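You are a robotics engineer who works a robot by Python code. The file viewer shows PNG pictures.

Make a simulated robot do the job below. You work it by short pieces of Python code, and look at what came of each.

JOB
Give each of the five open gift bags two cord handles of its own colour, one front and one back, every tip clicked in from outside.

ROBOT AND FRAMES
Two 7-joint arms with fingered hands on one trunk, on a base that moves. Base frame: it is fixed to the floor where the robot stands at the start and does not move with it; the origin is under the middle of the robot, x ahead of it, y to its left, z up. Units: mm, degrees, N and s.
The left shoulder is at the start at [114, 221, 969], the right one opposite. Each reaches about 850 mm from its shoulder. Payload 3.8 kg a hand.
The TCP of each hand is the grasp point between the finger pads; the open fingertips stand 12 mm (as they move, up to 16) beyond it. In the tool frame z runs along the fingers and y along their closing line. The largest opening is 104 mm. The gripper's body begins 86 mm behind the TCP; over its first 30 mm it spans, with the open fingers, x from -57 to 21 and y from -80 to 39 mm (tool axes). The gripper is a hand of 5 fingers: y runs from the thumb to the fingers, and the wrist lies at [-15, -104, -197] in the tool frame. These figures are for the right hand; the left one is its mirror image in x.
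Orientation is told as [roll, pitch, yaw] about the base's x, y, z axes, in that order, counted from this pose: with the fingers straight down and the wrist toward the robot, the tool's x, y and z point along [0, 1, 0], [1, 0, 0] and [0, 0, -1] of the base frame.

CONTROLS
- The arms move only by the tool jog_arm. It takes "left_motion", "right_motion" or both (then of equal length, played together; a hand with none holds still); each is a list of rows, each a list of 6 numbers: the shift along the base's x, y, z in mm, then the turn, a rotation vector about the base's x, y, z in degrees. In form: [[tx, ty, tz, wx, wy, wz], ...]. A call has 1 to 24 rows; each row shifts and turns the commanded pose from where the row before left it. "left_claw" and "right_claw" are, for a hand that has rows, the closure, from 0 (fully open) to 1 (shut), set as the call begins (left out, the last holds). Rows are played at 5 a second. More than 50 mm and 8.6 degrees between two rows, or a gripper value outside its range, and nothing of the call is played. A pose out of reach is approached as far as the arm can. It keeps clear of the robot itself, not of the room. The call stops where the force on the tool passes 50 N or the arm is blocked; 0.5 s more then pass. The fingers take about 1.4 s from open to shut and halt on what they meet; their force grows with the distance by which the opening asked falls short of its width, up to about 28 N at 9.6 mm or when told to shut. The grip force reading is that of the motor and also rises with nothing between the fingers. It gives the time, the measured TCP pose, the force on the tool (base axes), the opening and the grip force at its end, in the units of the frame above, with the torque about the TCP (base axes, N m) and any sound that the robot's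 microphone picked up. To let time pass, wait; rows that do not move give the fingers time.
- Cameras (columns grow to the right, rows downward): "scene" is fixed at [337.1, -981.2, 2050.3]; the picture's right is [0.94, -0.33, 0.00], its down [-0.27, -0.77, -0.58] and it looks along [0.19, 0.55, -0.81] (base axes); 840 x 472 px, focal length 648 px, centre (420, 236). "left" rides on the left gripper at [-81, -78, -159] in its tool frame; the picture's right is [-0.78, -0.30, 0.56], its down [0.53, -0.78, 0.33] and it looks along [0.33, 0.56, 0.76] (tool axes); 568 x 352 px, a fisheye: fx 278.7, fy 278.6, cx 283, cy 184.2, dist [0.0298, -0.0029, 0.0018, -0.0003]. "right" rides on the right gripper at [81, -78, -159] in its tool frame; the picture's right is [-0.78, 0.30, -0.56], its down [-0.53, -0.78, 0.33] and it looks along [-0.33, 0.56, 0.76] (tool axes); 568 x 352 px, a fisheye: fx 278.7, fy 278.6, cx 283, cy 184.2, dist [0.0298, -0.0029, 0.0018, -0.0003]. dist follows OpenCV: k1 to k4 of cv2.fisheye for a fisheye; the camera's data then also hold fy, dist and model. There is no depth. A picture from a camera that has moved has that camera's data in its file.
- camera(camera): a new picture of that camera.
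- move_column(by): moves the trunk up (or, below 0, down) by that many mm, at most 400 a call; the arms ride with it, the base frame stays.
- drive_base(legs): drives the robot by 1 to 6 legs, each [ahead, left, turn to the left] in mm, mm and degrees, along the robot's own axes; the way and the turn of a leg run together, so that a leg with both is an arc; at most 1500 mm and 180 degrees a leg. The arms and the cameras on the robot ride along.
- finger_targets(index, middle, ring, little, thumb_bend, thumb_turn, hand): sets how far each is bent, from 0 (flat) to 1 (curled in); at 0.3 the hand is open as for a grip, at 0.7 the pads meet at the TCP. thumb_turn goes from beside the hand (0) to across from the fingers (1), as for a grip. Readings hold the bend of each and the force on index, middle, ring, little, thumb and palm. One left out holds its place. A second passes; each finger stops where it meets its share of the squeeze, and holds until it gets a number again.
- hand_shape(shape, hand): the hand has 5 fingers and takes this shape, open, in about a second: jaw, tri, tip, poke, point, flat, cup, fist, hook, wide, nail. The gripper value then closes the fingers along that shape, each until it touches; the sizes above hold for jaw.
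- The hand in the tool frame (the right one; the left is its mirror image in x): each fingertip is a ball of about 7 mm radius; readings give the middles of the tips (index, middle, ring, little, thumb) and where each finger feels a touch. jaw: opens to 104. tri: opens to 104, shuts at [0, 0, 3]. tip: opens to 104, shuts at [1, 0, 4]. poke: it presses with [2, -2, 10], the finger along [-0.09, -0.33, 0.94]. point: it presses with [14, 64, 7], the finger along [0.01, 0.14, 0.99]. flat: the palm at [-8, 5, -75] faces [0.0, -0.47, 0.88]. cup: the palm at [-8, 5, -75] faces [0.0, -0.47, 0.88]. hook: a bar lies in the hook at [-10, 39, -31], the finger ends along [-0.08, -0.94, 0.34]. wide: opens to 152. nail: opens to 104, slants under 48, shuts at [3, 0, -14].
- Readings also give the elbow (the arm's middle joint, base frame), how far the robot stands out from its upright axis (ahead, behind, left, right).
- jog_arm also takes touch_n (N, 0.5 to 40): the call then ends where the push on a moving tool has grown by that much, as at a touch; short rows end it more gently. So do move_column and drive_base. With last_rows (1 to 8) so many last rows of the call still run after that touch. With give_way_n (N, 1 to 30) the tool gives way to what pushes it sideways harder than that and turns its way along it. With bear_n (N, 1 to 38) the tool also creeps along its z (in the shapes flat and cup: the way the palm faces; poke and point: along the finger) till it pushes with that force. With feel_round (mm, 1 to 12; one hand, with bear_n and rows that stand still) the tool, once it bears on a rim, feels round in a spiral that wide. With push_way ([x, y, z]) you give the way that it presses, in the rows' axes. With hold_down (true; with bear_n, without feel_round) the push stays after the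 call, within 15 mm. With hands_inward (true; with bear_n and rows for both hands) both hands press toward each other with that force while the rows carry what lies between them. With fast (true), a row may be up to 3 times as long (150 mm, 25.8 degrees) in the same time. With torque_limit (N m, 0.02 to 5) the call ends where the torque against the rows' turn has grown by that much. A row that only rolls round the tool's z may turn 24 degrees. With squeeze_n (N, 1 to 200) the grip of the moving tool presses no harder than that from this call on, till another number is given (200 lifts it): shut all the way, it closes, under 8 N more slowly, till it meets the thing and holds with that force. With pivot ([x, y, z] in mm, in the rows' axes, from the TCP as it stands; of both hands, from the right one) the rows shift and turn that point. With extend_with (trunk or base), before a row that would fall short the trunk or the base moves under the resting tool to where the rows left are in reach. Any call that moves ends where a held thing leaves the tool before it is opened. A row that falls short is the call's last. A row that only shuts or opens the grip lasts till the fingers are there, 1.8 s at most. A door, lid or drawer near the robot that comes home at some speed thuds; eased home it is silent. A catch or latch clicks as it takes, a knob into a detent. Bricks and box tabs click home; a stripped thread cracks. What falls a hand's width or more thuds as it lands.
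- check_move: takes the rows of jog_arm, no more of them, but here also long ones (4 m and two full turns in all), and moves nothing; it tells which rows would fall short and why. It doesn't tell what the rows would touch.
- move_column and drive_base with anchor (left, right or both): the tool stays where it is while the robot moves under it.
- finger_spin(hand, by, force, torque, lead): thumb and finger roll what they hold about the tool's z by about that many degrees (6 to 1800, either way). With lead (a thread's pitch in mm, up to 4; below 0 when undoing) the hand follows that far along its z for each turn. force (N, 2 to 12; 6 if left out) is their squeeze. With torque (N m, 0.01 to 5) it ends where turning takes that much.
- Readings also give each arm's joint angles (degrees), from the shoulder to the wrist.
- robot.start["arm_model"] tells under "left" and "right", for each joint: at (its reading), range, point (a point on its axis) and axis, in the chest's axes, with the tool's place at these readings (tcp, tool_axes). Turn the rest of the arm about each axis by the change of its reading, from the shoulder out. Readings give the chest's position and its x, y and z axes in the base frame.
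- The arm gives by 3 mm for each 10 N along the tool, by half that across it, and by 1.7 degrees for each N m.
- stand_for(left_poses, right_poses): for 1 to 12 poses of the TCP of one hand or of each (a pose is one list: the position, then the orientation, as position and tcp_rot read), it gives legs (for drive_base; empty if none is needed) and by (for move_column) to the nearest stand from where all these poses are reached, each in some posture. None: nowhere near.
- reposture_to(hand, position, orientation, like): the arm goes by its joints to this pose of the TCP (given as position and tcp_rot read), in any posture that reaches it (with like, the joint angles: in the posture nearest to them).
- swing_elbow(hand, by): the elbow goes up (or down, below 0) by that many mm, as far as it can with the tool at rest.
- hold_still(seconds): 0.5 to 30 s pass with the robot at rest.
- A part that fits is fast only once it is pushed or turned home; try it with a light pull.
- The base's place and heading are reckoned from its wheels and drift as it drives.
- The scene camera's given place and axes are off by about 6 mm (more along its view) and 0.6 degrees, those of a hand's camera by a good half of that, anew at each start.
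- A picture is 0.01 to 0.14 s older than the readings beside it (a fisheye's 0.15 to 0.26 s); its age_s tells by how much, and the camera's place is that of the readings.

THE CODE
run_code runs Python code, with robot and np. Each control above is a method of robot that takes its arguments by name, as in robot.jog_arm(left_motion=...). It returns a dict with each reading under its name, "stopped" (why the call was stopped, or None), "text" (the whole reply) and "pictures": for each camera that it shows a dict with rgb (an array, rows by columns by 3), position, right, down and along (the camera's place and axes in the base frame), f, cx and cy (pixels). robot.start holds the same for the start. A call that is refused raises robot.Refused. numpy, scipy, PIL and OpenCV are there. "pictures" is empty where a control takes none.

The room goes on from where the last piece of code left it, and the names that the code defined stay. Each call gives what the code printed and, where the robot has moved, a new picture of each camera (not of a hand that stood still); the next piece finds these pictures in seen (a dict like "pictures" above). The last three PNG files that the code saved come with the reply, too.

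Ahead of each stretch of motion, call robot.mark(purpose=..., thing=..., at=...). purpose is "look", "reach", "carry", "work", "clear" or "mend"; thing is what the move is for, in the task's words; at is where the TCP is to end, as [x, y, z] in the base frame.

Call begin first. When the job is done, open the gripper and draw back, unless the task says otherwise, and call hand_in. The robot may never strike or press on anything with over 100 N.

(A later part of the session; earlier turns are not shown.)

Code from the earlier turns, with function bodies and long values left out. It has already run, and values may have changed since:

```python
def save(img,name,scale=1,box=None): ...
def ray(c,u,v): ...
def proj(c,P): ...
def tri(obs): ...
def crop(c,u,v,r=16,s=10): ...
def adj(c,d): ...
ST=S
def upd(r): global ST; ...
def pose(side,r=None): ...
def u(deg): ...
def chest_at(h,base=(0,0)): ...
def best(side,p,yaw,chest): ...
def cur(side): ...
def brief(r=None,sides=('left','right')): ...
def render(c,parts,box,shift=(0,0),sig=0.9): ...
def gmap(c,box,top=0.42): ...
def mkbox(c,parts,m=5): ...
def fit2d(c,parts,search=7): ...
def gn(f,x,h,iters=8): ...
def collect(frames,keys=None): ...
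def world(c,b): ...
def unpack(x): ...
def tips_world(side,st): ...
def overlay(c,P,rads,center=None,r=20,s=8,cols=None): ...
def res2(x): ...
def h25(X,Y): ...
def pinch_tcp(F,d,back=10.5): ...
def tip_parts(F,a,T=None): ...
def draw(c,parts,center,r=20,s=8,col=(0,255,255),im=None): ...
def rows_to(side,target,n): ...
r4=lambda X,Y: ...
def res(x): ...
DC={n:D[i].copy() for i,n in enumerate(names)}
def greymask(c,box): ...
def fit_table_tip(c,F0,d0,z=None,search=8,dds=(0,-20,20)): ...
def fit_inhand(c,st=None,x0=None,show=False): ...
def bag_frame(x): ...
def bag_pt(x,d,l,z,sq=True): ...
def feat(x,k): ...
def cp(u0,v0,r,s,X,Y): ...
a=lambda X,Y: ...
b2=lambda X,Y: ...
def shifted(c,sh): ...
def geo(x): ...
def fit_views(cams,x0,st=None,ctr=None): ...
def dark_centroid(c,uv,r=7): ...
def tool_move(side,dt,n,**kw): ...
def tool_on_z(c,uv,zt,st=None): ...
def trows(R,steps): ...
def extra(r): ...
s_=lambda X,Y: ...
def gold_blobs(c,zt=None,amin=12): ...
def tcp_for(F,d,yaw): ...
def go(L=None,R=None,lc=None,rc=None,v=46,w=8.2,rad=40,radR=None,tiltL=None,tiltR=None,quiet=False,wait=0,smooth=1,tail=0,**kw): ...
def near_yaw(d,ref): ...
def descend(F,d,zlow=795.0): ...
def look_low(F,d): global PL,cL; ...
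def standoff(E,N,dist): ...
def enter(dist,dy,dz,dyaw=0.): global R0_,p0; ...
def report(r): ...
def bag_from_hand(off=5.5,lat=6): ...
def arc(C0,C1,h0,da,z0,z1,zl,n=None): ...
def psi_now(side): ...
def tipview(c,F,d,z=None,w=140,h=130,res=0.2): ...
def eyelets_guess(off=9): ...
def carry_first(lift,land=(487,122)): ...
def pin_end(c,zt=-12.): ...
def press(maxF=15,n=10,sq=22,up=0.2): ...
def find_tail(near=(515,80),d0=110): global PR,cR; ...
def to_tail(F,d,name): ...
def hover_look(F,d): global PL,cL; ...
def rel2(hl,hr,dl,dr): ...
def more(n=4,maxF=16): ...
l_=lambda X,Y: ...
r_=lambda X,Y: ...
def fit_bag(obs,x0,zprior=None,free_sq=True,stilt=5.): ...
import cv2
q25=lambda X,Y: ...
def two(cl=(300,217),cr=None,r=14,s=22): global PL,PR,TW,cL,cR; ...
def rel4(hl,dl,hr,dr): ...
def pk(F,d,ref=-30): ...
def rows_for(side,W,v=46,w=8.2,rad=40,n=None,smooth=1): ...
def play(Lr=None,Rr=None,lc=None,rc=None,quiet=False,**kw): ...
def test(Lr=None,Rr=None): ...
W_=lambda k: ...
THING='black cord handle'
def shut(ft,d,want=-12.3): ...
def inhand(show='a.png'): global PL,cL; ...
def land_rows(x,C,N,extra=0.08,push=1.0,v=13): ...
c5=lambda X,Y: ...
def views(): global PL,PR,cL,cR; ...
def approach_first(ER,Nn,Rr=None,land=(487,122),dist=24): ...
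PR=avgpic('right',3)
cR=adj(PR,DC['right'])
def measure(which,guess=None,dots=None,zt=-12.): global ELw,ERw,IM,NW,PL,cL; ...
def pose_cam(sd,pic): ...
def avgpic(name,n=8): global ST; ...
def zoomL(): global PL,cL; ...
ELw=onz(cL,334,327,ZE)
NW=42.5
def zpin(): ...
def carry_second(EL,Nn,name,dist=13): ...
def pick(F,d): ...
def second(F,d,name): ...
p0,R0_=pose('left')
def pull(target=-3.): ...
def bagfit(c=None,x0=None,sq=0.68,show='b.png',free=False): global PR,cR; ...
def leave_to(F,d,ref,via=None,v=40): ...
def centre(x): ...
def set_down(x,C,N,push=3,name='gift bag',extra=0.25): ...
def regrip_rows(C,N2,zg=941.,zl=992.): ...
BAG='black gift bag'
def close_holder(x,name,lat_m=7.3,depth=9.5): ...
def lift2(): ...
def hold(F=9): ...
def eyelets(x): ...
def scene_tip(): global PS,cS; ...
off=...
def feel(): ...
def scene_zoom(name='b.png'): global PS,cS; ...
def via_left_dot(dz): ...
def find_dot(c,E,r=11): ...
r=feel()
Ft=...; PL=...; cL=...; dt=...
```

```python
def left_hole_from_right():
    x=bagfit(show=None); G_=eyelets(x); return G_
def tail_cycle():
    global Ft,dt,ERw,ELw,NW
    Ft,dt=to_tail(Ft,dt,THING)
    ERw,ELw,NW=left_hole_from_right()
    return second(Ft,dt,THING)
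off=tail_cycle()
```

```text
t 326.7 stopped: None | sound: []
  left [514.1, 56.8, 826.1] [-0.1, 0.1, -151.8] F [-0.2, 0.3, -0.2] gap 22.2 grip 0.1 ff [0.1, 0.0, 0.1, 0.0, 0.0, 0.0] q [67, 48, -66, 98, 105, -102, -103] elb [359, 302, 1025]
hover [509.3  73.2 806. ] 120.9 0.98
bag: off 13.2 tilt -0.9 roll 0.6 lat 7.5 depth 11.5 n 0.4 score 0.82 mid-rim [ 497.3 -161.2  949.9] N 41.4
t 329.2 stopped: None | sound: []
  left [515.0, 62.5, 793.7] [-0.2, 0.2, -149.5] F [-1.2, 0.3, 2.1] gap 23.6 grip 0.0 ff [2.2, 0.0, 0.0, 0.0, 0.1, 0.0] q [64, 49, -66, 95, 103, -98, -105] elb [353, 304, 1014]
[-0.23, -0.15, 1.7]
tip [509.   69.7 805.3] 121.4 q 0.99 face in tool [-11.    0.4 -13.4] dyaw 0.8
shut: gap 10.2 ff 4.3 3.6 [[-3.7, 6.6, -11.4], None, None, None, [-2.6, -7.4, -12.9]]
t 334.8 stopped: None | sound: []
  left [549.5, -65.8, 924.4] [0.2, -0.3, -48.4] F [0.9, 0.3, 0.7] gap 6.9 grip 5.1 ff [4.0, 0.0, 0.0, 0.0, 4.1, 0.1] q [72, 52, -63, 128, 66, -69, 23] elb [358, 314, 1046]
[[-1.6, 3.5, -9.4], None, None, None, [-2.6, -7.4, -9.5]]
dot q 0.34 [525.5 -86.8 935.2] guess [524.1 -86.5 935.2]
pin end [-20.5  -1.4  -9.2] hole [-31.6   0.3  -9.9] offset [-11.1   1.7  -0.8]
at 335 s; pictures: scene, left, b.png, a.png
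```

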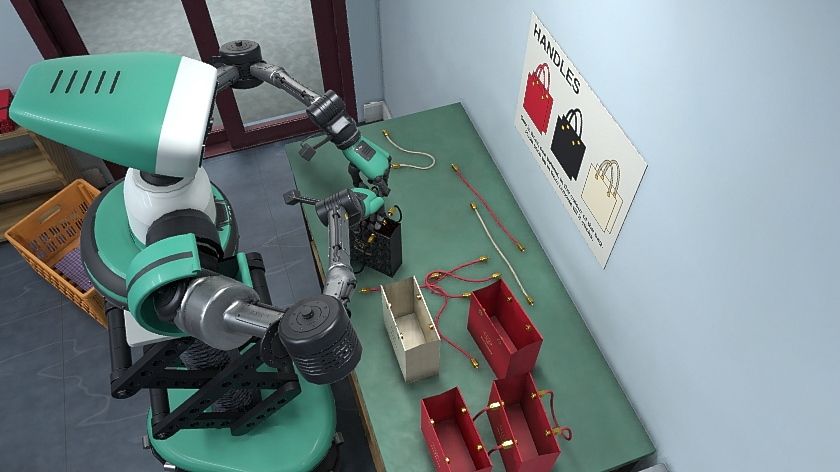

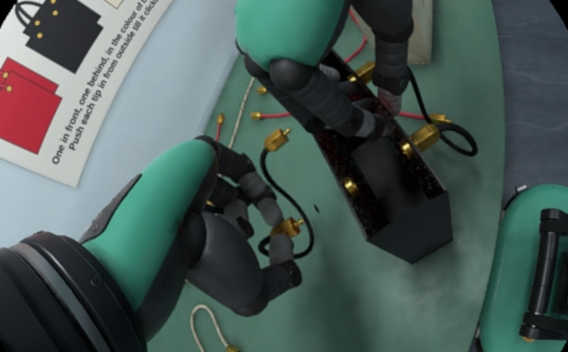

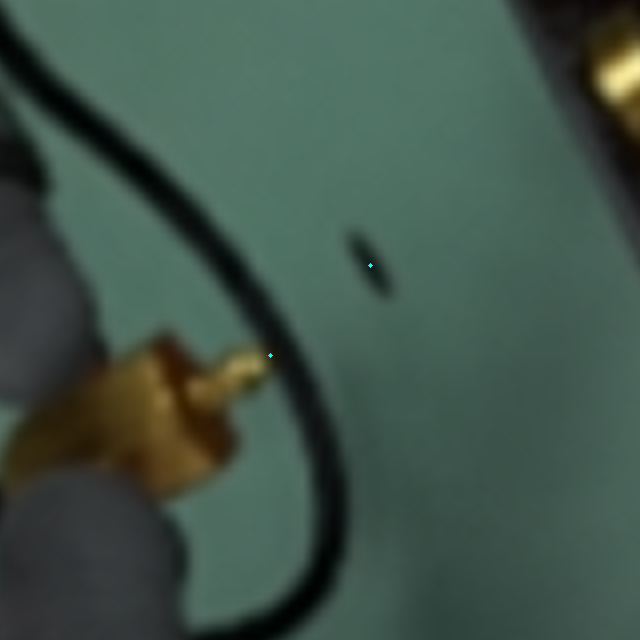

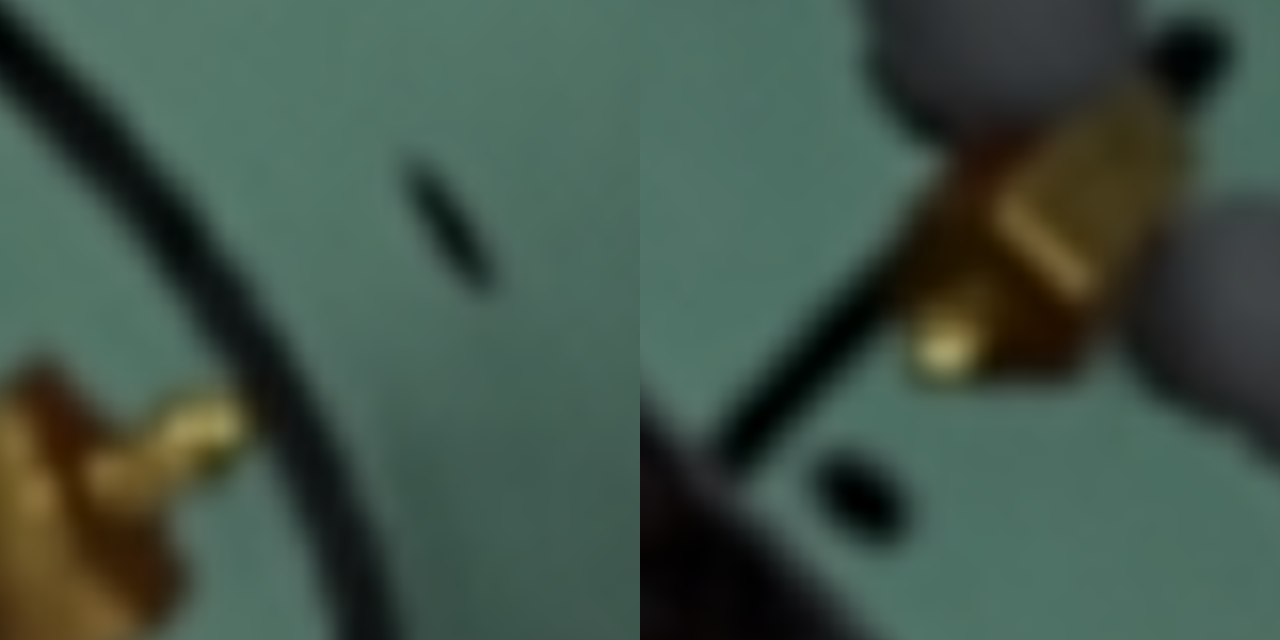

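```python
o2=rel4((205,430),(450,228),(943,350),(862,498)); o=0.6*off+0.4*o2; print(o)
robot.mark(purpose='work',thing=THING,at=[float(a) for a in pose('left')[0]+pose('left')[1]@(o+[-6,0,0])])
r=enter(-o[0],o[1],o[2]); two()
```

```text
two-view offset [-11.7   1.5  -1.1] [[0.7, 0.4], [0.6, 0.0]] [[0.6, 0.4], [0.5, 0.0]]
[-11.34148498   1.62345872  -0.91399298]
moved [-14.3   2.8   1. ] F [ 1.1 -0.8 -0.7] gap 6.8 ff 4.5 4.8 tips [-4.2, 9.3, -13.9] [-2.0, -13.7, -15.0] H [492.9, -154.4, 938.6] [-0.3, -0.5, 8.0] heard None | stopped in row 9 (left
at 337 s; pictures: scene, left, a.png
```

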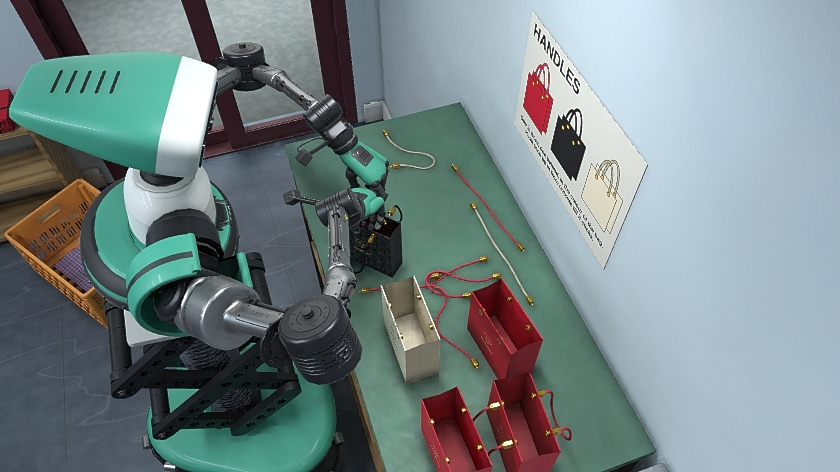

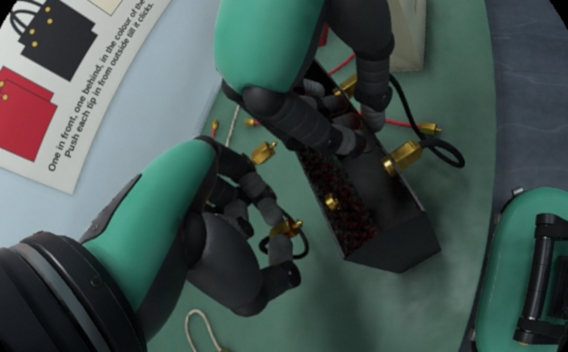

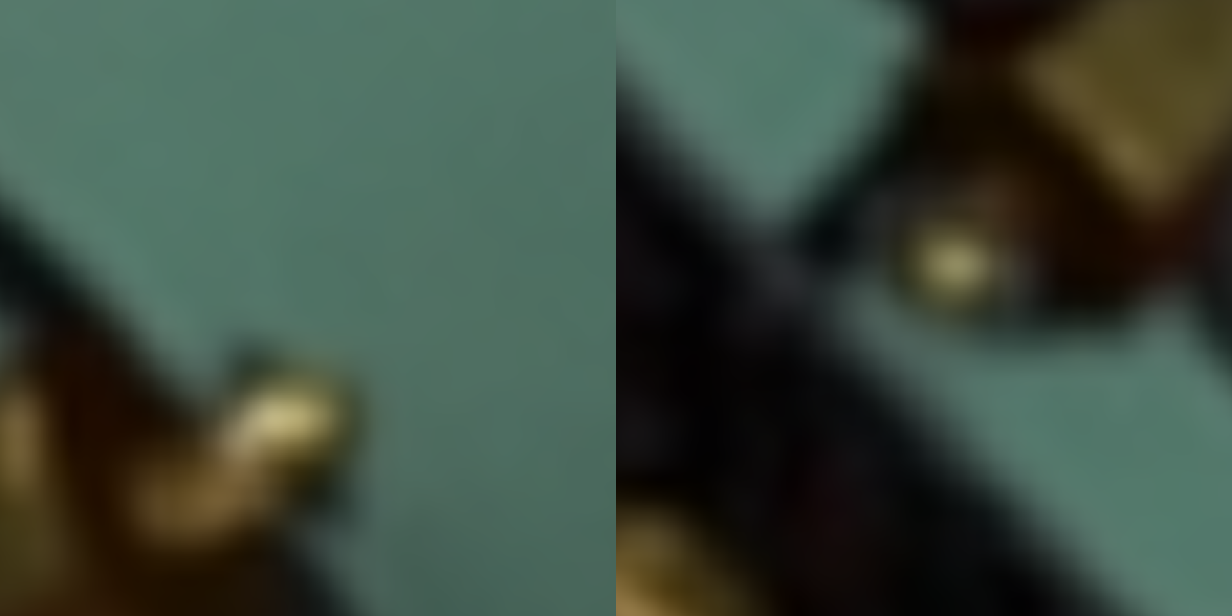

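```python
r=press(15,9)
if r.get('heard'): print(pull())
x=bagfit()
```

```text
moved [-23.8   3.4  -0.2] F [ 9.4 -2.4 -1.4] gap 6.3 ff 20.3 23.0 tips [-3.8, 9.0, -14.9] [-1.0, -13.6, -14.7] H [491.2, -155.9, 939.1] [-5.6, -7.1, 9.2] heard snap | 
moved [-16.6   1.8  -1.1] F [-4.1  1.2  1. ] gap 5.7 ff 21.1 20.2 tips [-3.8, 9.0, -14.9] [-4.3, -13.5, -14.0] H [493.3, -154.5, 937.9] [1.5, 2.4, 7.9] heard None | 
-4.095177568038647
bag: off 13.6 tilt -0.8 roll 0.9 lat 7.6 depth 10.5 n -0.2 score 0.73 mid-rim [ 498.  -161.4  947.5] N 41.1
at 341 s; pictures: scene, b.png
```

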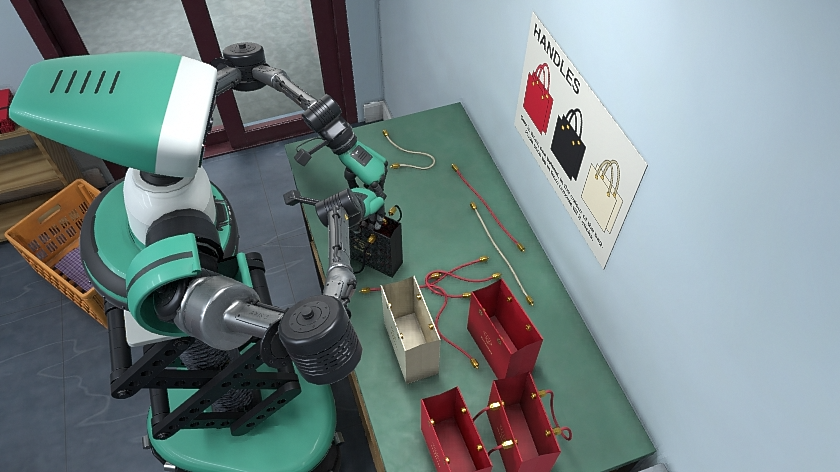

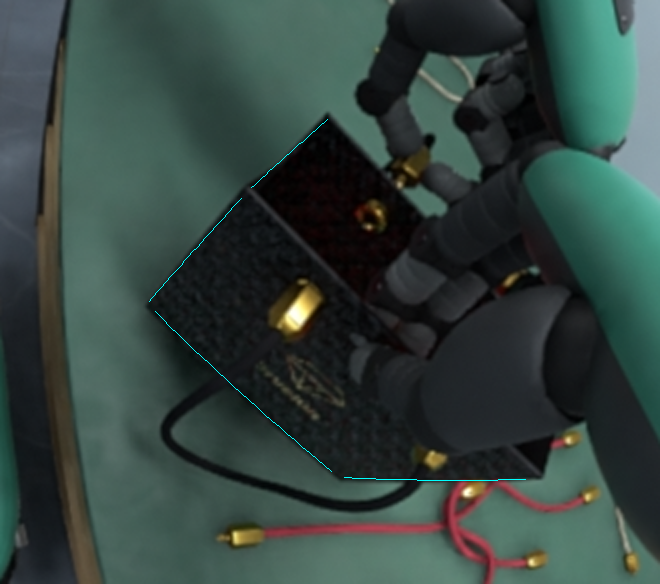

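```python
Lp={'insR':standoff([570,-135,935],43,0),'insL':standoff([524,-86,935],42,0),'apex':[497,125,1112,-32],'land':[487,122,1050,-35],'tail':pk((512,70),112,-150),'tail2':pk((512,70),100,-150)}
for k,F,d in [('crm1a',(650,102),-175),('crm2b',(813,-381),-88),('red3b',(857,-246),-85),('red4a',(471,-228),172),('red6b',(642,-479),-85),('red5b',(693,-317),-8)]: Lp[k]=pk(F,d)
Rp={'hold':[493,-154,940,55],'f1':[527,-157,960,152],'f1b':[509,-145,960,152],'f2':[475,-108,940,-27],'Bf':[496,-389,941,11],'Bb':[564,-399,941,191],'C':[666,-461,941,18],'D':[796,-573,941,10],'Dhi':[796,-573,1115,10],'E':[493,-635,941,11],'Eb':[561,-645,941,191]}
print('          '+' '.join('%5s'%k for k in Lp)+' | '+' '.join('%4s'%k for k in Rp))
for h in (130,90):
  for by in (-260,-280,-300,-320):
    ch=chest_at(h,(122,by))
    print('%4d %4d '%(h,by),' '.join('%5.0f'%best('left',np.array(p[:3]),p[3],ch) for p in Lp.values()),'|',' '.join('%4.0f'%best('right',np.array(p[:3]),p[3],ch) for p in Rp.values()))
print(ST['stands out'],ST['robot x, y, heading'])
PS=avgpic('scene',8); cS=adj(PS,DC['scene'])
for k,F,d in [('red3b',(857,-246),-85),('crm2b',(813,-381),-88),('red5b',(693,-317),-8),('red6b',(642,-479),-85)]: print(k,fit_table_tip(cS,F,d))
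```

```text
insR  insL  apex  land  tail tail2 crm1a crm2b red3b red4a red6b red5b | hold   f1  f1b   f2   Bf   Bb    C    D  Dhi    E   Eb
 130 -260     20    12    28    21    25    22    39   -99    19    26     7    -1 |   22   28   29   10   -5   15   31   57   45    7    5
 130 -280     21    13    31    24    24    21    38     3    25    25    11     7 |   25   25   25    7   -4   17   31   57   44    5    4
 130 -300     21    14    34    27    22    20    36    13    29    24    16    12 |   28   21   21    3   -2   17   31   57   44    2    7
 130 -320     22    15    35    31    21    18    34    19    32    23    20    15 |   32   17   16   -0   -1   17   31   57   45   -0    8
  90 -260     17     9    32    23    22    20    38    10    29    19     9     7 |   20   26   28   10   -7   13   28   54   38    6    3
  90 -280     17    10    33    26    24    22    37    16    33    18    13    11 |   23   26   26    7   -6   14   28   55   38    3    3
  90 -300     18    11    32    29    25    22    36    21    36    17    17    13 |   27   22   22    3   -4   14   28   54   38    1    6
  90 -320     19    12    32    33    25    21    33    25    40    16    21    16 |   30   18   17   -1   -2   14   28   54   39   -2    6
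[483.0, 390.0, 496.0, 492.0] [113.8, -115.8, -0.1]
red3b (array([ 856.49224241, -245.61926222,  806.        ]), -78.24772048704375, 0.9451536816814886)
crm2b (array([ 813.7518063 , -381.74367994,  806.        ]), -87.95988168972417, 0.9528631636283984)
red5b (array([ 695.53285577, -318.17625822,  806.        ]), -9.663684130169532, 0.9085164814833936)
red6b (array([ 643.96808631, -480.61347877,  806.        ]), -77.68070308396564, 0.9344125508128932)
at 341 s; pictures: none, as the robot has not moved
```

```python
cl=cur('left'); cr=cur('right'); n_=u(cl[3]+90)
Lr=W_(2)+rows_for('left',[[*(cl[:3]+6*n_+[0,0,22]),cl[3]],[*(cl[:3]+60*n_+[0,0,50]),cl[3]+4],[680,0,985,-20]],v=24,rad=[15,30])
Rr=W_(5)+rows_for('right',[[cr[0]+8,cr[1]-10,1118,cr[3]-6],[600,-270,1120,25]],rad=[55],smooth=2)
T=test(Lr,Rr); print(T)
robot.mark(purpose='carry',thing=BAG,at=[800.,-580.,945.])
r=play(Lr,Rr,lc=0.78)
if not r['stopped']:
    r=upd(robot.drive_base(legs=[[8,-174,0]])); brief(r); print(r['robot x, y, heading'],extra(r)); cur('left'); cur('right')
    PL=avgpic('left',3); cL=adj(PL,DC['left']); F3,d3,q=fit_table_tip(cL,(856.5,-245.6),-78); print(F3,d3,q); x=bagfit()
```

```text
(14, 'every row is in reach')
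t 345.9 stopped: None | sound: []
  left [680.7, 0.1, 985.6] [-0.1, 0.4, -19.8] F [-0.3, -0.1, 0.4] gap 23.5 grip 0.0 ff [0.1, 0.1, 0.0, 0.1, 0.1, 0.0] q [81, 45, -59, 106, 61, -80, 34] elb [390, 287, 1072]
  right [600.5, -270.6, 1117.9] [0.0, 0.3, 25.0] F [0.4, 0.0, 0.9] gap 0.1 grip 26.7 ff [14.0, 2.5, 3.6, 0.1, 19.9, 0.0] q [147, 57, -112, 114, 102, -66, 31] elb [302, -572, 1258]
t 347.9 stopped: None | sound: []
  left [689.9, -174.6, 986.1] [0.0, 0.4, -19.8] F [0.5, 0.0, 0.1] gap 23.5 grip 0.1 ff [0.0, 0.0, 0.0, 0.1, 0.0, 0.0] q [81, 45, -59, 106, 61, -80, 34] elb [401, 115, 1075]
  right [608.4, -445.3, 1118.3] [0.1, 0.0, 25.0] F [0.4, -1.3, 0.4] gap 0.1 grip 26.1 ff [13.9, 2.7, 3.5, 0.1, 20.0, 0.0] q [147, 57, -112, 114, 102, -66, 31] elb [309, -747, 1256]
[121.9, -291.5, 0.1] []
[ 857.64157582 -246.77412727  806.        ] -78.74200672178405 0.9766301773429183
bag: off 14.3 tilt 3.0 roll -0.0 lat 6.4 depth 9.2 n 0.6 score 0.79 mid-rim [ 610.1 -449.7 1127.5] N 10.8
at 349 s; pictures: scene, right, left, b.png
```

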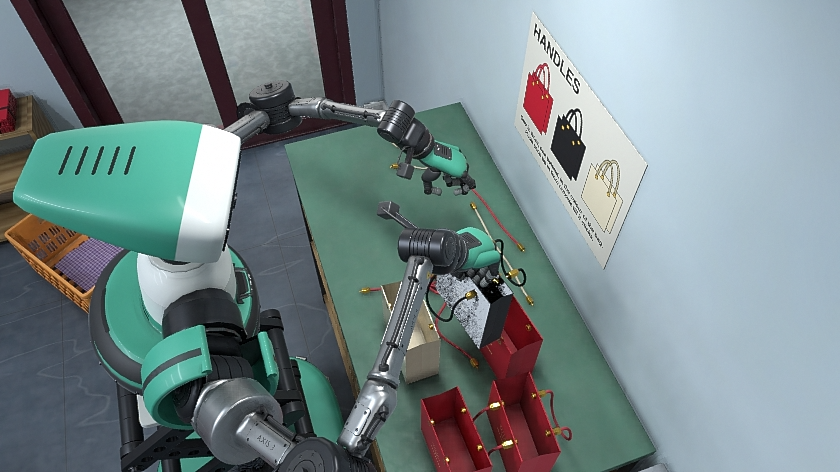

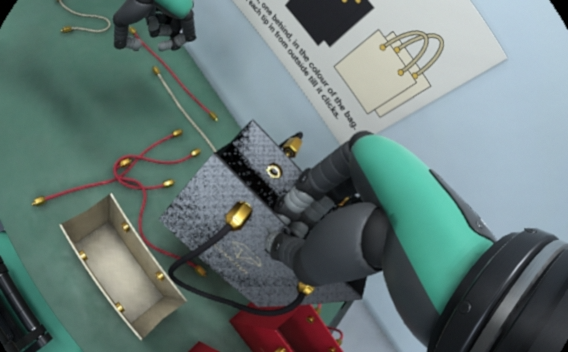

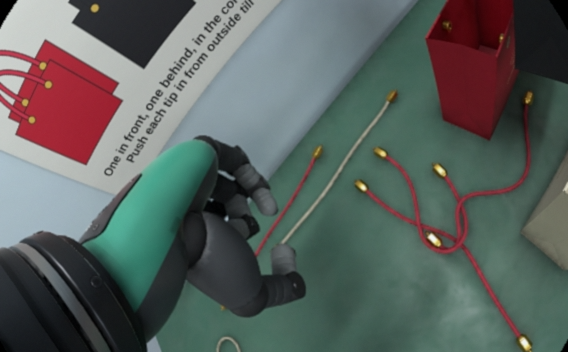

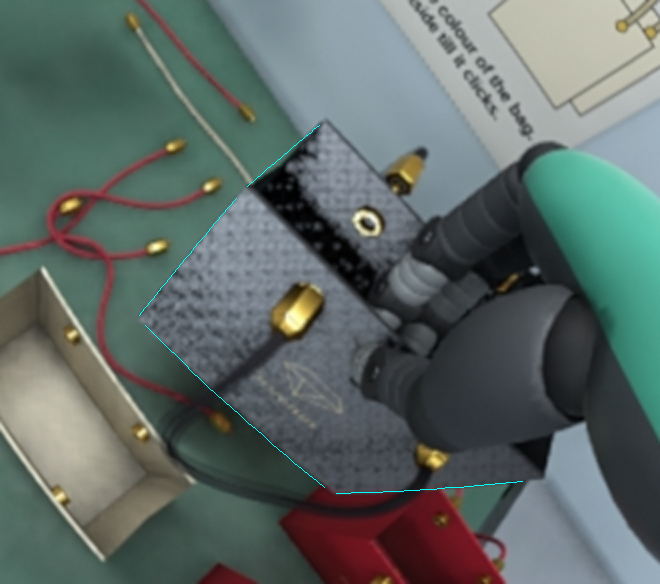

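```python
PS=avgpic('scene',6); cS=adj(PS,DC['scene'])
save(np.hstack([crop(PS,515,127,15,14),crop(PL,85,163,15,14),crop(PS,604,268,15,14)]),'a.png')
print(tri([(cS,(514.7,126.3)),(cL,(85,163))]))
p,R=pose('left'); print(ST['left_fingertips'])
# outermost points of the left hand as seen in its own camera, taken on planes x=const of the tool
for name,uv,xs in(('knuckle',(213,140),(-10,0)),('pip',(246,160),(-10,0)),('dip',(268,188),(-10,0))):
    for xx in xs:
        d=ray(cL,*uv)@R; o=(cL['position']-p)@R; print(name,(o+d*(xx-o[0])/d[0]).round(0),end=' ')
    print()
```

```text
(array([ 862.64757511,  -95.11511471, 1075.5765666 ]), [[-3.3, -5.6], [10.7, -7.5]])
[[-1.6, 18.8, -13.8], [8.4, -4.4, -46.2], [24.9, -7.7, -56.3], [36.2, -8.1, -62.0], [-1.3, -19.6, -15.4]]
knuckle [-10.  43. -70.] knuckle [  0.  60. -57.] 
pip [-10.  43. -39.] pip [  0.  60. -22.] 
dip [-10.  26. -22.] dip [ 0. 41. -3.]
at 350 s; pictures: a.png
```

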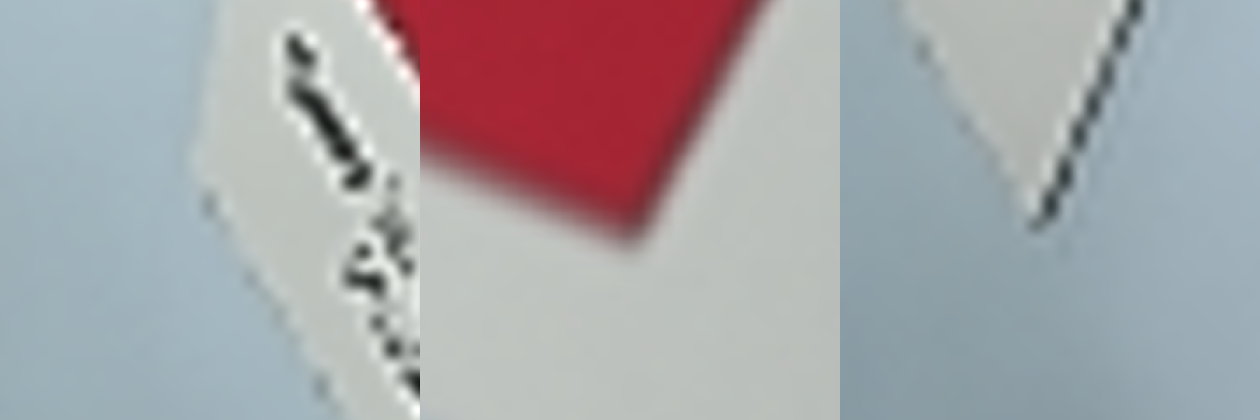

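```python
save(np.hstack([crop(PL,128,222,20,10),crop(PR,340,150,20,10),crop(PR,506,58,20,10),crop(PS,647,165,20,10)]),'a.png')
```

```text
at 350 s; pictures: a.png
```

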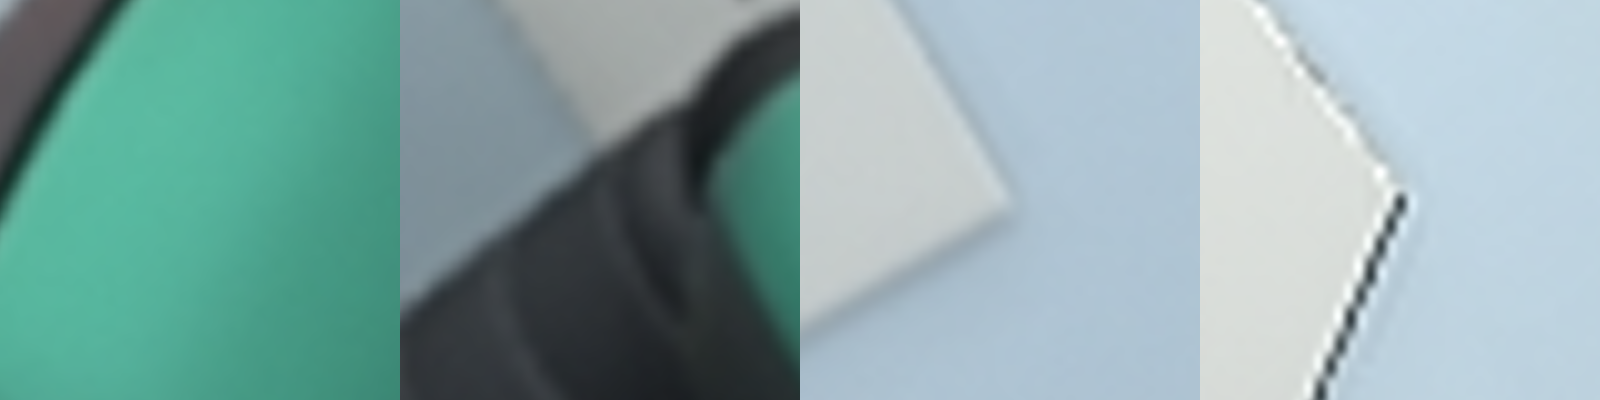

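```python
print(tri([(cS,cp(647,165,20,10,203,197)),(cR,cp(506,58,20,10,214,205))]))
```

```text
(array([ 905.49344472, -453.25431148, 1292.41386368]), [[0.2, 1.0], [0.1, -1.2]])
at 350 s; pictures: none, as the robot has not moved
```

```python
save(np.hstack([crop(PS,540,100,40,7),crop(PL,60,105,70,4)]),'a.png')
save(np.hstack([crop(PS,602,195,40,7),crop(PR,385,70,56,5)]),'b.png')
```

```text
at 350 s; pictures: a.png, b.png
```

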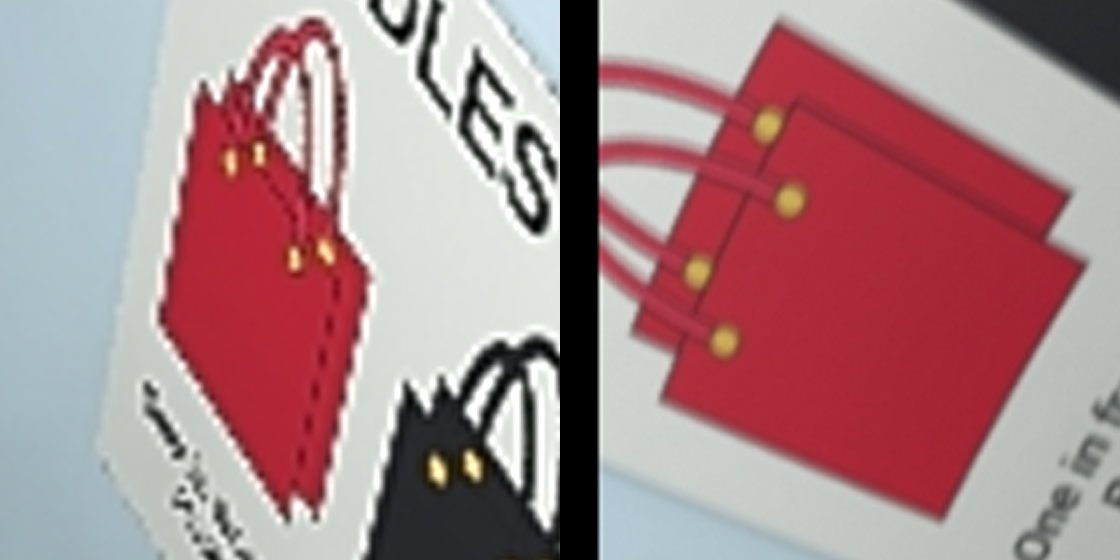

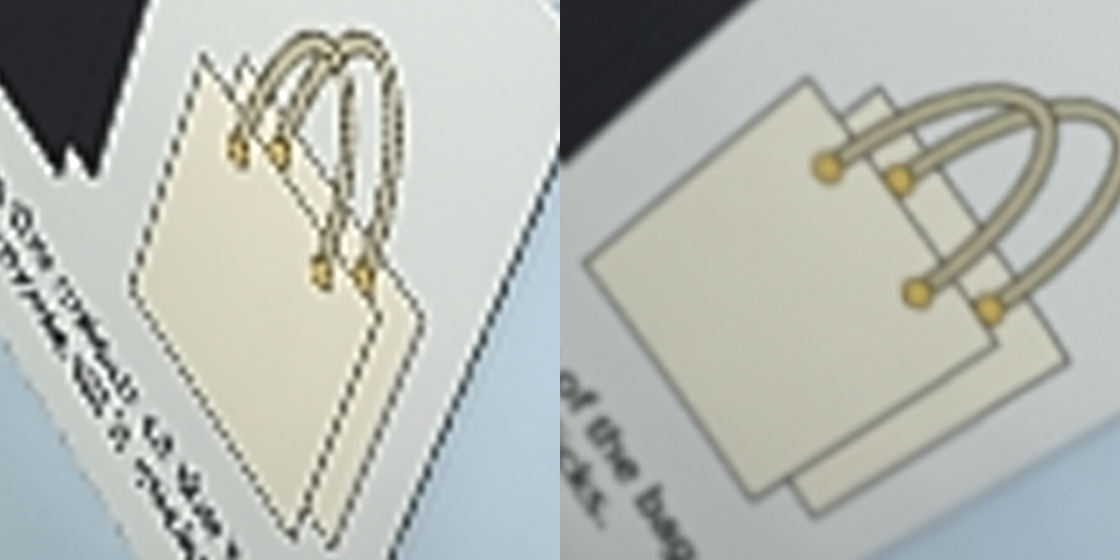

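```python
for s_p,l_p in(((232,162),(724,341)),((260,153),(698,271)),((295,258),(789,199)),((326,251),(767,125))):
    print(*tri([(cS,cp(540,100,40,7,*s_p)),(cL,cp(60,105,70,4,l_p[0]-560,l_p[1]))]))
for s_p,r_p in(((238,151),(827,167)),((280,151),(898,180)),((321,273),(917,293)),((364,276),(988,310))):
    print(*tri([(cS,cp(602,195,40,7,*s_p)),(cR,cp(385,70,56,5,r_p[0]-560,r_p[1]))]))
```

```text
[ 908.25316129  -80.14697031 1152.93594577] [[-0.0, -0.1], [0.1, -0.1]]
[ 907.96301632  -94.78575933 1168.04427667] [[0.0, 0.0], [-0.1, 0.1]]
[ 907.39402066 -124.01409319 1153.33853973] [[-0.0, -0.0], [0.0, -0.0]]
[ 907.56795296 -138.33117921 1168.16911402] [[-0.0, -0.1], [0.1, -0.0]]
[ 905.95721232 -350.76137603 1153.91303196] [[0.1, 0.7], [0.0, -0.9]]
[ 906.32185428 -365.42381377 1169.02149143] [[0.2, 0.9], [0.0, -1.2]]
[ 905.699704   -394.58268227 1154.0310097 ] [[0.1, 0.8], [0.1, -1.0]]
[ 905.60310959 -409.30013237 1169.12443553] [[0.1, 1.1], [0.1, -1.3]]
at 350 s; pictures: none, as the robot has not moved
```

```python
p,R=pose('left'); PR=avgpic('right',6); cR=adj(PR,DC['right']); PS=avgpic('scene',10); cS=adj(PS,DC['scene'])
ims=[]
for c,ce,r_,s_ in((cL,(235,180),56,5),(cS,tuple(np.round(proj(cS,p+R@np.array([0,20,-45]))).astype(int)),28,10),(cR,(160,30),56,5)):
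    im=crop(c,*ce,r_,s_).copy()
    for y_,col in((40,(0,255,255)),(50,(255,255,0)),(60,(255,0,255))):
        pts=proj(c,np.array([p+R@np.array([-3,y_,z]) for z in np.linspace(-90,0,10)])); cv2.polylines(im,[np.round((pts-ce+r_)*s_).astype(np.int32)],False,col,1)
    ims.append(im)
save(np.hstack(ims),'a.png')
```

```text
at 350 s; pictures: a.png
```

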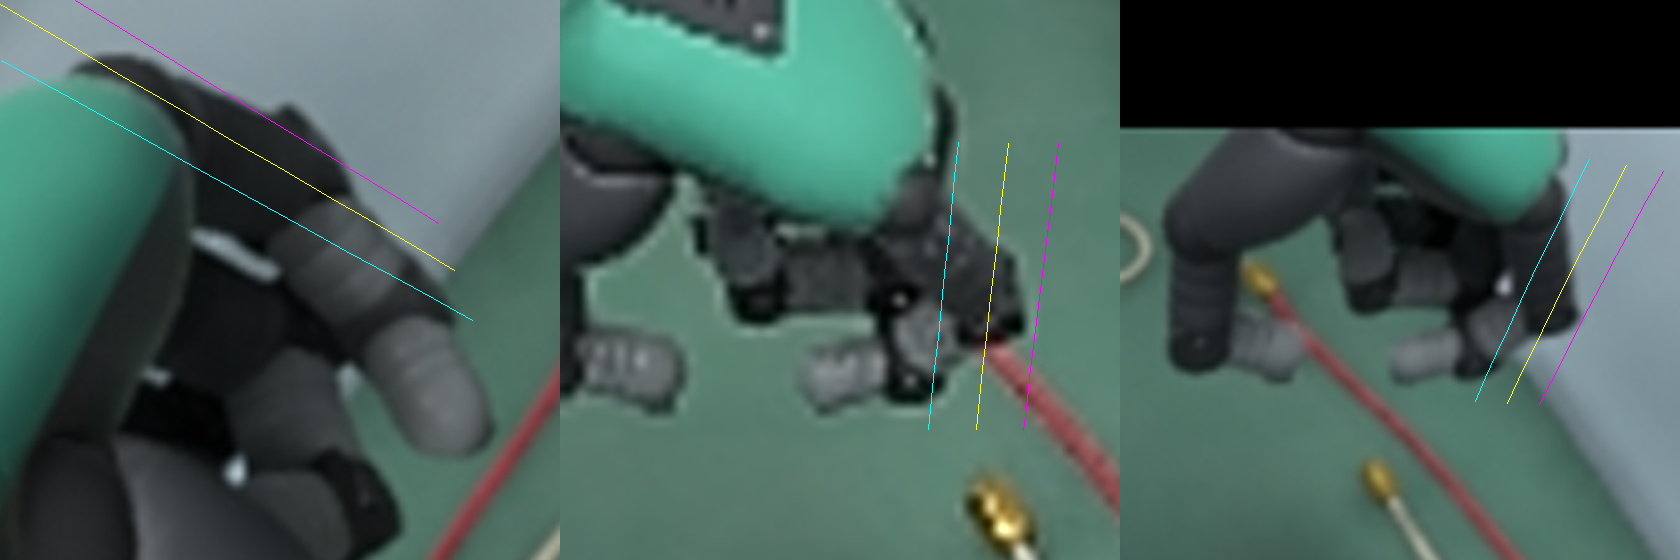

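```python
THING='red cord handle'
yaw=near_yaw(d3,10); Bc=F3-7*u(d3); tl=Bc+15*u(yaw)-33*u(yaw)+2*u(yaw+90); print(tl,yaw)
Lr=rows_for('left',[[760,-205,930,-5],[tl[0],tl[1],870,yaw],[tl[0],tl[1],845,yaw]],v=26,rad=[50,20])
Rr=rows_for('right',[[790,-584,1118,14.3],[792,-584,960,14.3]],rad=[45],v=36)
T=test(Lr,Rr); print(T)
robot.mark(purpose='carry',thing=BAG,at=[785.,-584.,940.])
r=play(Lr,Rr,lc=0.5); print(r['left_fingertips'])
F3,d3=hover_look(F3,d3); x=bagfit()
```

```text
[ 838.23088651 -241.46139345  806.        ] 11.257993278215949
(12, 'every row is in reach')
t 353.1 stopped: None | sound: []
  left [838.8, -241.8, 844.7] [0.1, -0.2, 11.2] F [-0.1, 0.3, -0.7] gap 51.7 grip 0.0 ff [0.0, 0.0, 0.0, 0.0, 0.1, 0.0] q [81, 8, -70, 51, 34, -69, 56] elb [460, -63, 1046]
  right [793.4, -584.1, 958.6] [-0.1, 0.0, 14.4] F [-0.4, 0.0, -0.5] gap 0.2 grip 26.6 ff [13.4, 2.6, 3.2, 0.0, 19.0, 0.0] q [120, 49, -118, 74, 100, -46, 10] elb [383, -718, 1193]
[[-0.2, 32.6, -11.2], [8.4, -4.4, -46.2], [24.9, -7.7, -56.3], [36.2, -8.1, -62.0], [0.6, -34.5, -11.4]]
hover [ 853.9 -244.4  806. ] -78.5 0.98
bag: off 17.0 tilt 7.4 roll -1.7 lat 5.2 depth 13.3 n -1.1 score 0.90 mid-rim [ 796.7 -589.   972.8] N -2.7
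at 354 s; pictures: scene, right, left, a.png, b.png
```

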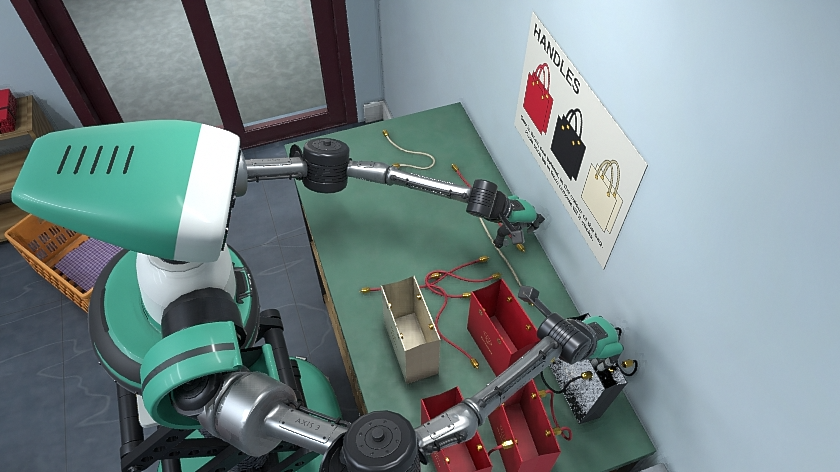

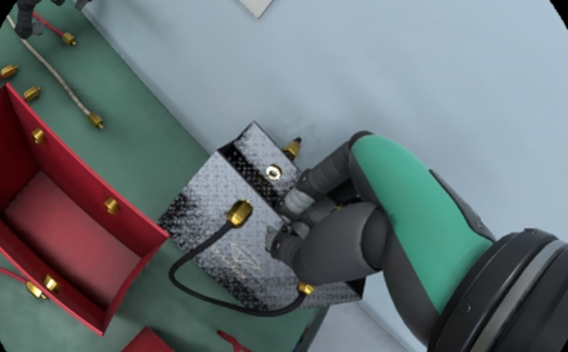

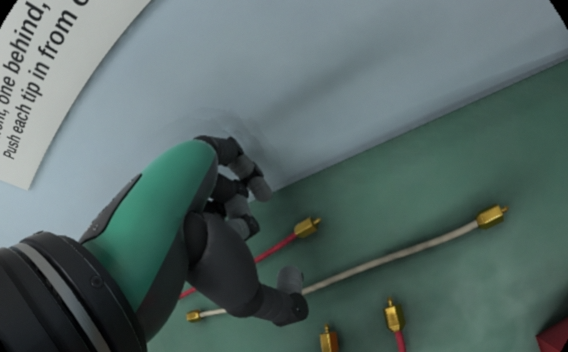

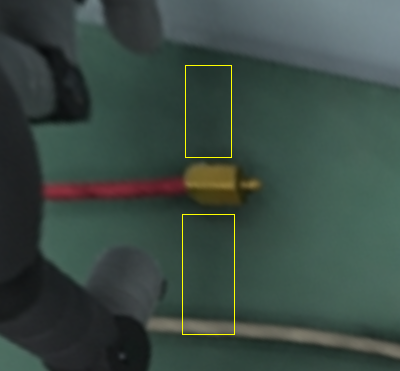

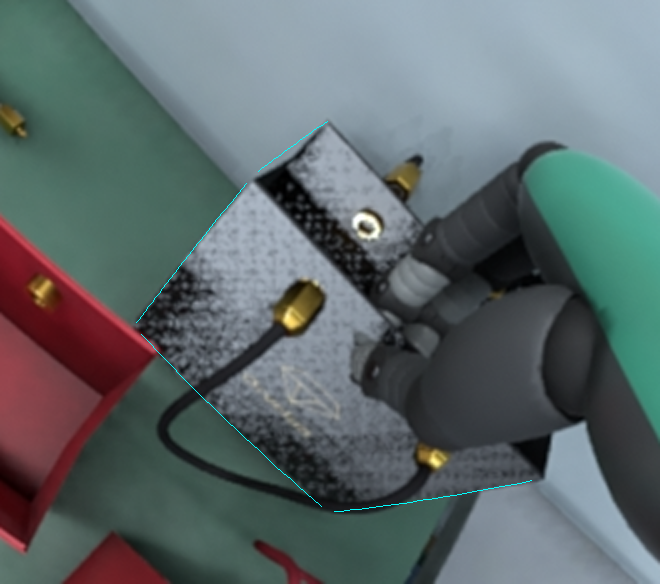

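```python
r=set_down(x,(818,-589),x[3],name=BAG,extra=0.4); x=bagfit(show=None)
if abs(x[4])<4:
    BAG='red gift bag'; NC=7.2; midC=np.array([667.,-465.5,0]); tC=midC+5*u(NC+90); cr=cur('right')
    Rr=W_(3)+rows_for('right',[[cr[0],cr[1],1003,cr[3]],[tC[0],tC[1],1003,NC+11],[tC[0],tC[1],942,NC+11]],rad=[22,24],v=34)
    cl=cur('left'); yaw=cl[3]; Bc=F3-7*u(d3); tl=Bc+15*u(yaw)-32.6*u(yaw)
    Lr=rows_for('left',[[tl[0],tl[1],825,yaw],[tl[0],tl[1],803,yaw],[*(tl-21*u(yaw))[:2],803,yaw]],v=7,rad=[8,2])
    print(test(Lr,Rr),len(Lr))
    robot.mark(purpose='reach',thing='red gift bag and red cord handle',at=[float(tC[0]),float(tC[1]),942.])
    r=play(Lr,Rr,rc=0.66); F3,d3=hover_look(F3-15*u(yaw),d3); x=bagfit(sq=1,free=True)
```

```text
grip in bag [ -1.1   5.2 -13.3] wlb path [ 808.9 -577.4  959.6   14.3] [ 782.5 -582.1  936.7   14.3]
down [781.6, -582.3, 940.3] [-1.0, 0.0, 3.6]
bag: off 15.1 tilt 1.5 roll -0.7 lat 6.1 depth 9.6 n 0.8 score 0.62 mid-rim [ 780.1 -588.2  951. ] N -0.6
(13, 'every row is in reach') 11
t 359.9 stopped: None | sound: []
  left [814.2, -245.6, 800.3] [-0.2, 0.4, 11.3] F [-0.5, 0.1, 0.0] gap 51.7 grip 0.0 ff [0.1, 0.0, 0.0, 0.0, 0.1, 0.0] q [76, 11, -72, 57, 33, -68, 61] elb [454, -46, 1021]
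  right [665.0, -460.3, 937.0] [0.2, 0.3, 17.7] F [0.5, 1.2, -0.1] gap 35.7 grip 0.0 ff [0.1, 0.0, 0.0, 0.0, 0.1, 0.0] q [131, 54, -126, 113, 76, -46, 48] elb [352, -739, 1212]
hover [ 835.2 -247.9  806. ] -85.5 0.97
bag: off 11.4 tilt -0.3 roll 0.3 lat 5.3 depth 15.2 n 2.6 score 1.69 mid-rim [ 664.2 -466.5  951.8] N 6.4
at 360 s; pictures: scene, right, left, a.png, b.png
```

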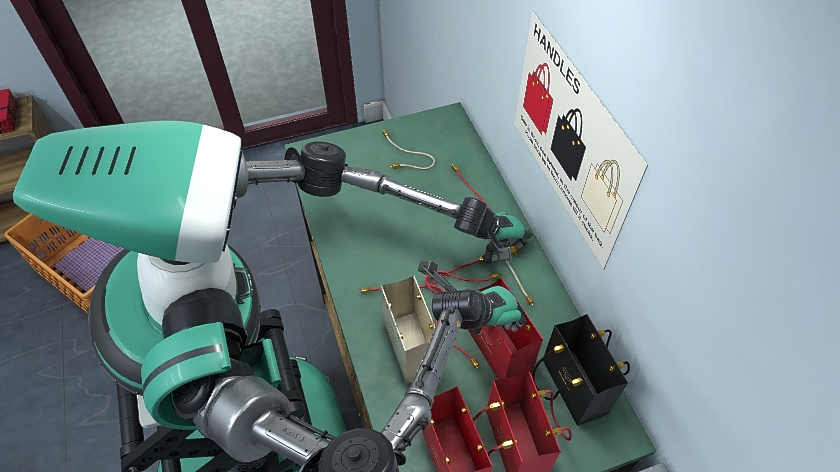

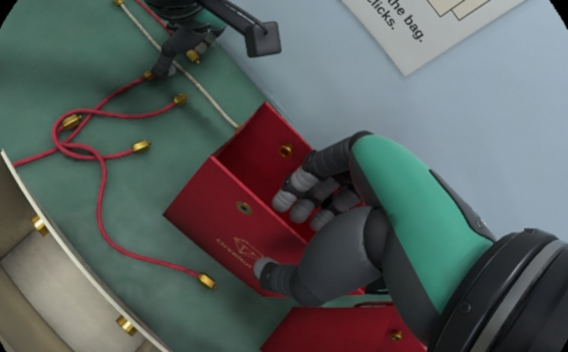

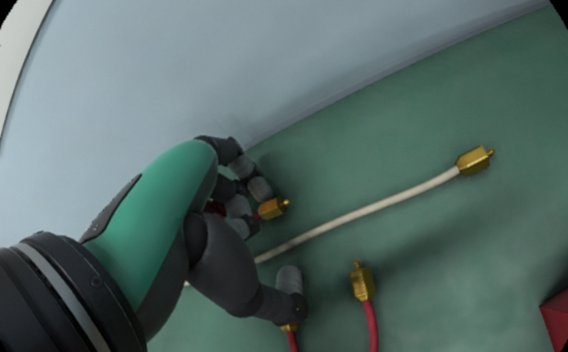

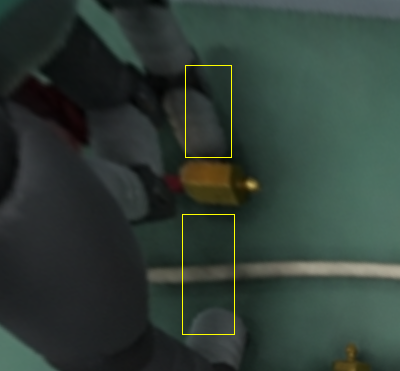

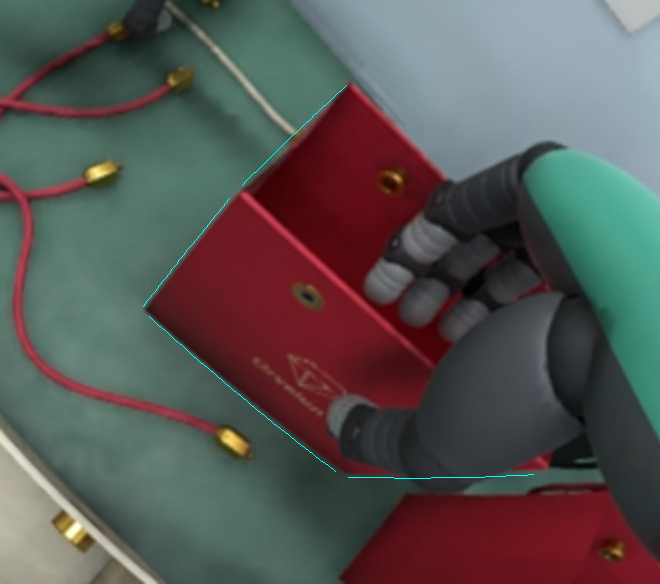

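```python
def close_holder(x,name,lat_m=7.0,depth=10):
    h=cur('right'); _,n,lv,up=bag_frame(x); t=x[:3]+lv*lat_m-[0,0,depth]; d=t-h[:3]; d-=0.5*(d@n)*n; d[2]=np.clip(d[2],-5,5)
    robot.mark(purpose='reach',thing=name,at=[float(a) for a in h[:3]+d])
    r=play(Rr=[[*(d*0.7),0,0,0],[*(d*0.3),0,0,0]],rc=1,squeeze_n=26,quiet=True); print('holder',d.round(1),r['right_position'])
close_holder(x,BAG)
yaw=near_yaw(d3,10); t=tcp_for(F3,d3,yaw); robot.mark(purpose='reach',thing=THING,at=[float(t[0]),float(t[1]),792.5])
cl=cur('left'); r=go([[cl[0]+8,cl[1]+2,813,cl[3]-2],[t[0],t[1],813,yaw]],lc=0.8,v=14,rad=6,quiet=True)
okL=pick(F3,d3); print(ST['right_finger forces'],ST.get('right_touch'))
```

```text
holder [-1.5  1.4  5. ] [664.4, -459.4, 942.3]
t 365.7 stopped: None | sound: []
  left [834.8, -233.3, 793.3] [0.1, 0.0, 4.6] F [0.2, -0.5, 3.2] gap 21.7 grip 0.0 ff [1.7, 0.0, 0.0, 0.0, 0.0, 0.1] q [77, 10, -71, 50, 36, -60, 50] elb [456, -50, 1022]
[0.26, 0.29, 1.43]
tip [ 834.7 -246.6  806.5] -89.3 q 0.97 face in tool [-14.4  -2.4 -13.5] dyaw -3.9
shut: gap 7.9 ff 6.9 6.4 [[-4.4, 4.9, -12.0], None, None, None, [-2.9, -8.1, -11.5]]
[14.8, 7.9, 1.2, 0.0, 23.9, 0.0] [[6.9, 2.7, 4.2], [-9.9, -1.9, 2.7], [-26.1, -6.5, -0.1], None, [0.5, -1.1, 2.0]]
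at 368 s; pictures: scene, right, left, a.png
```

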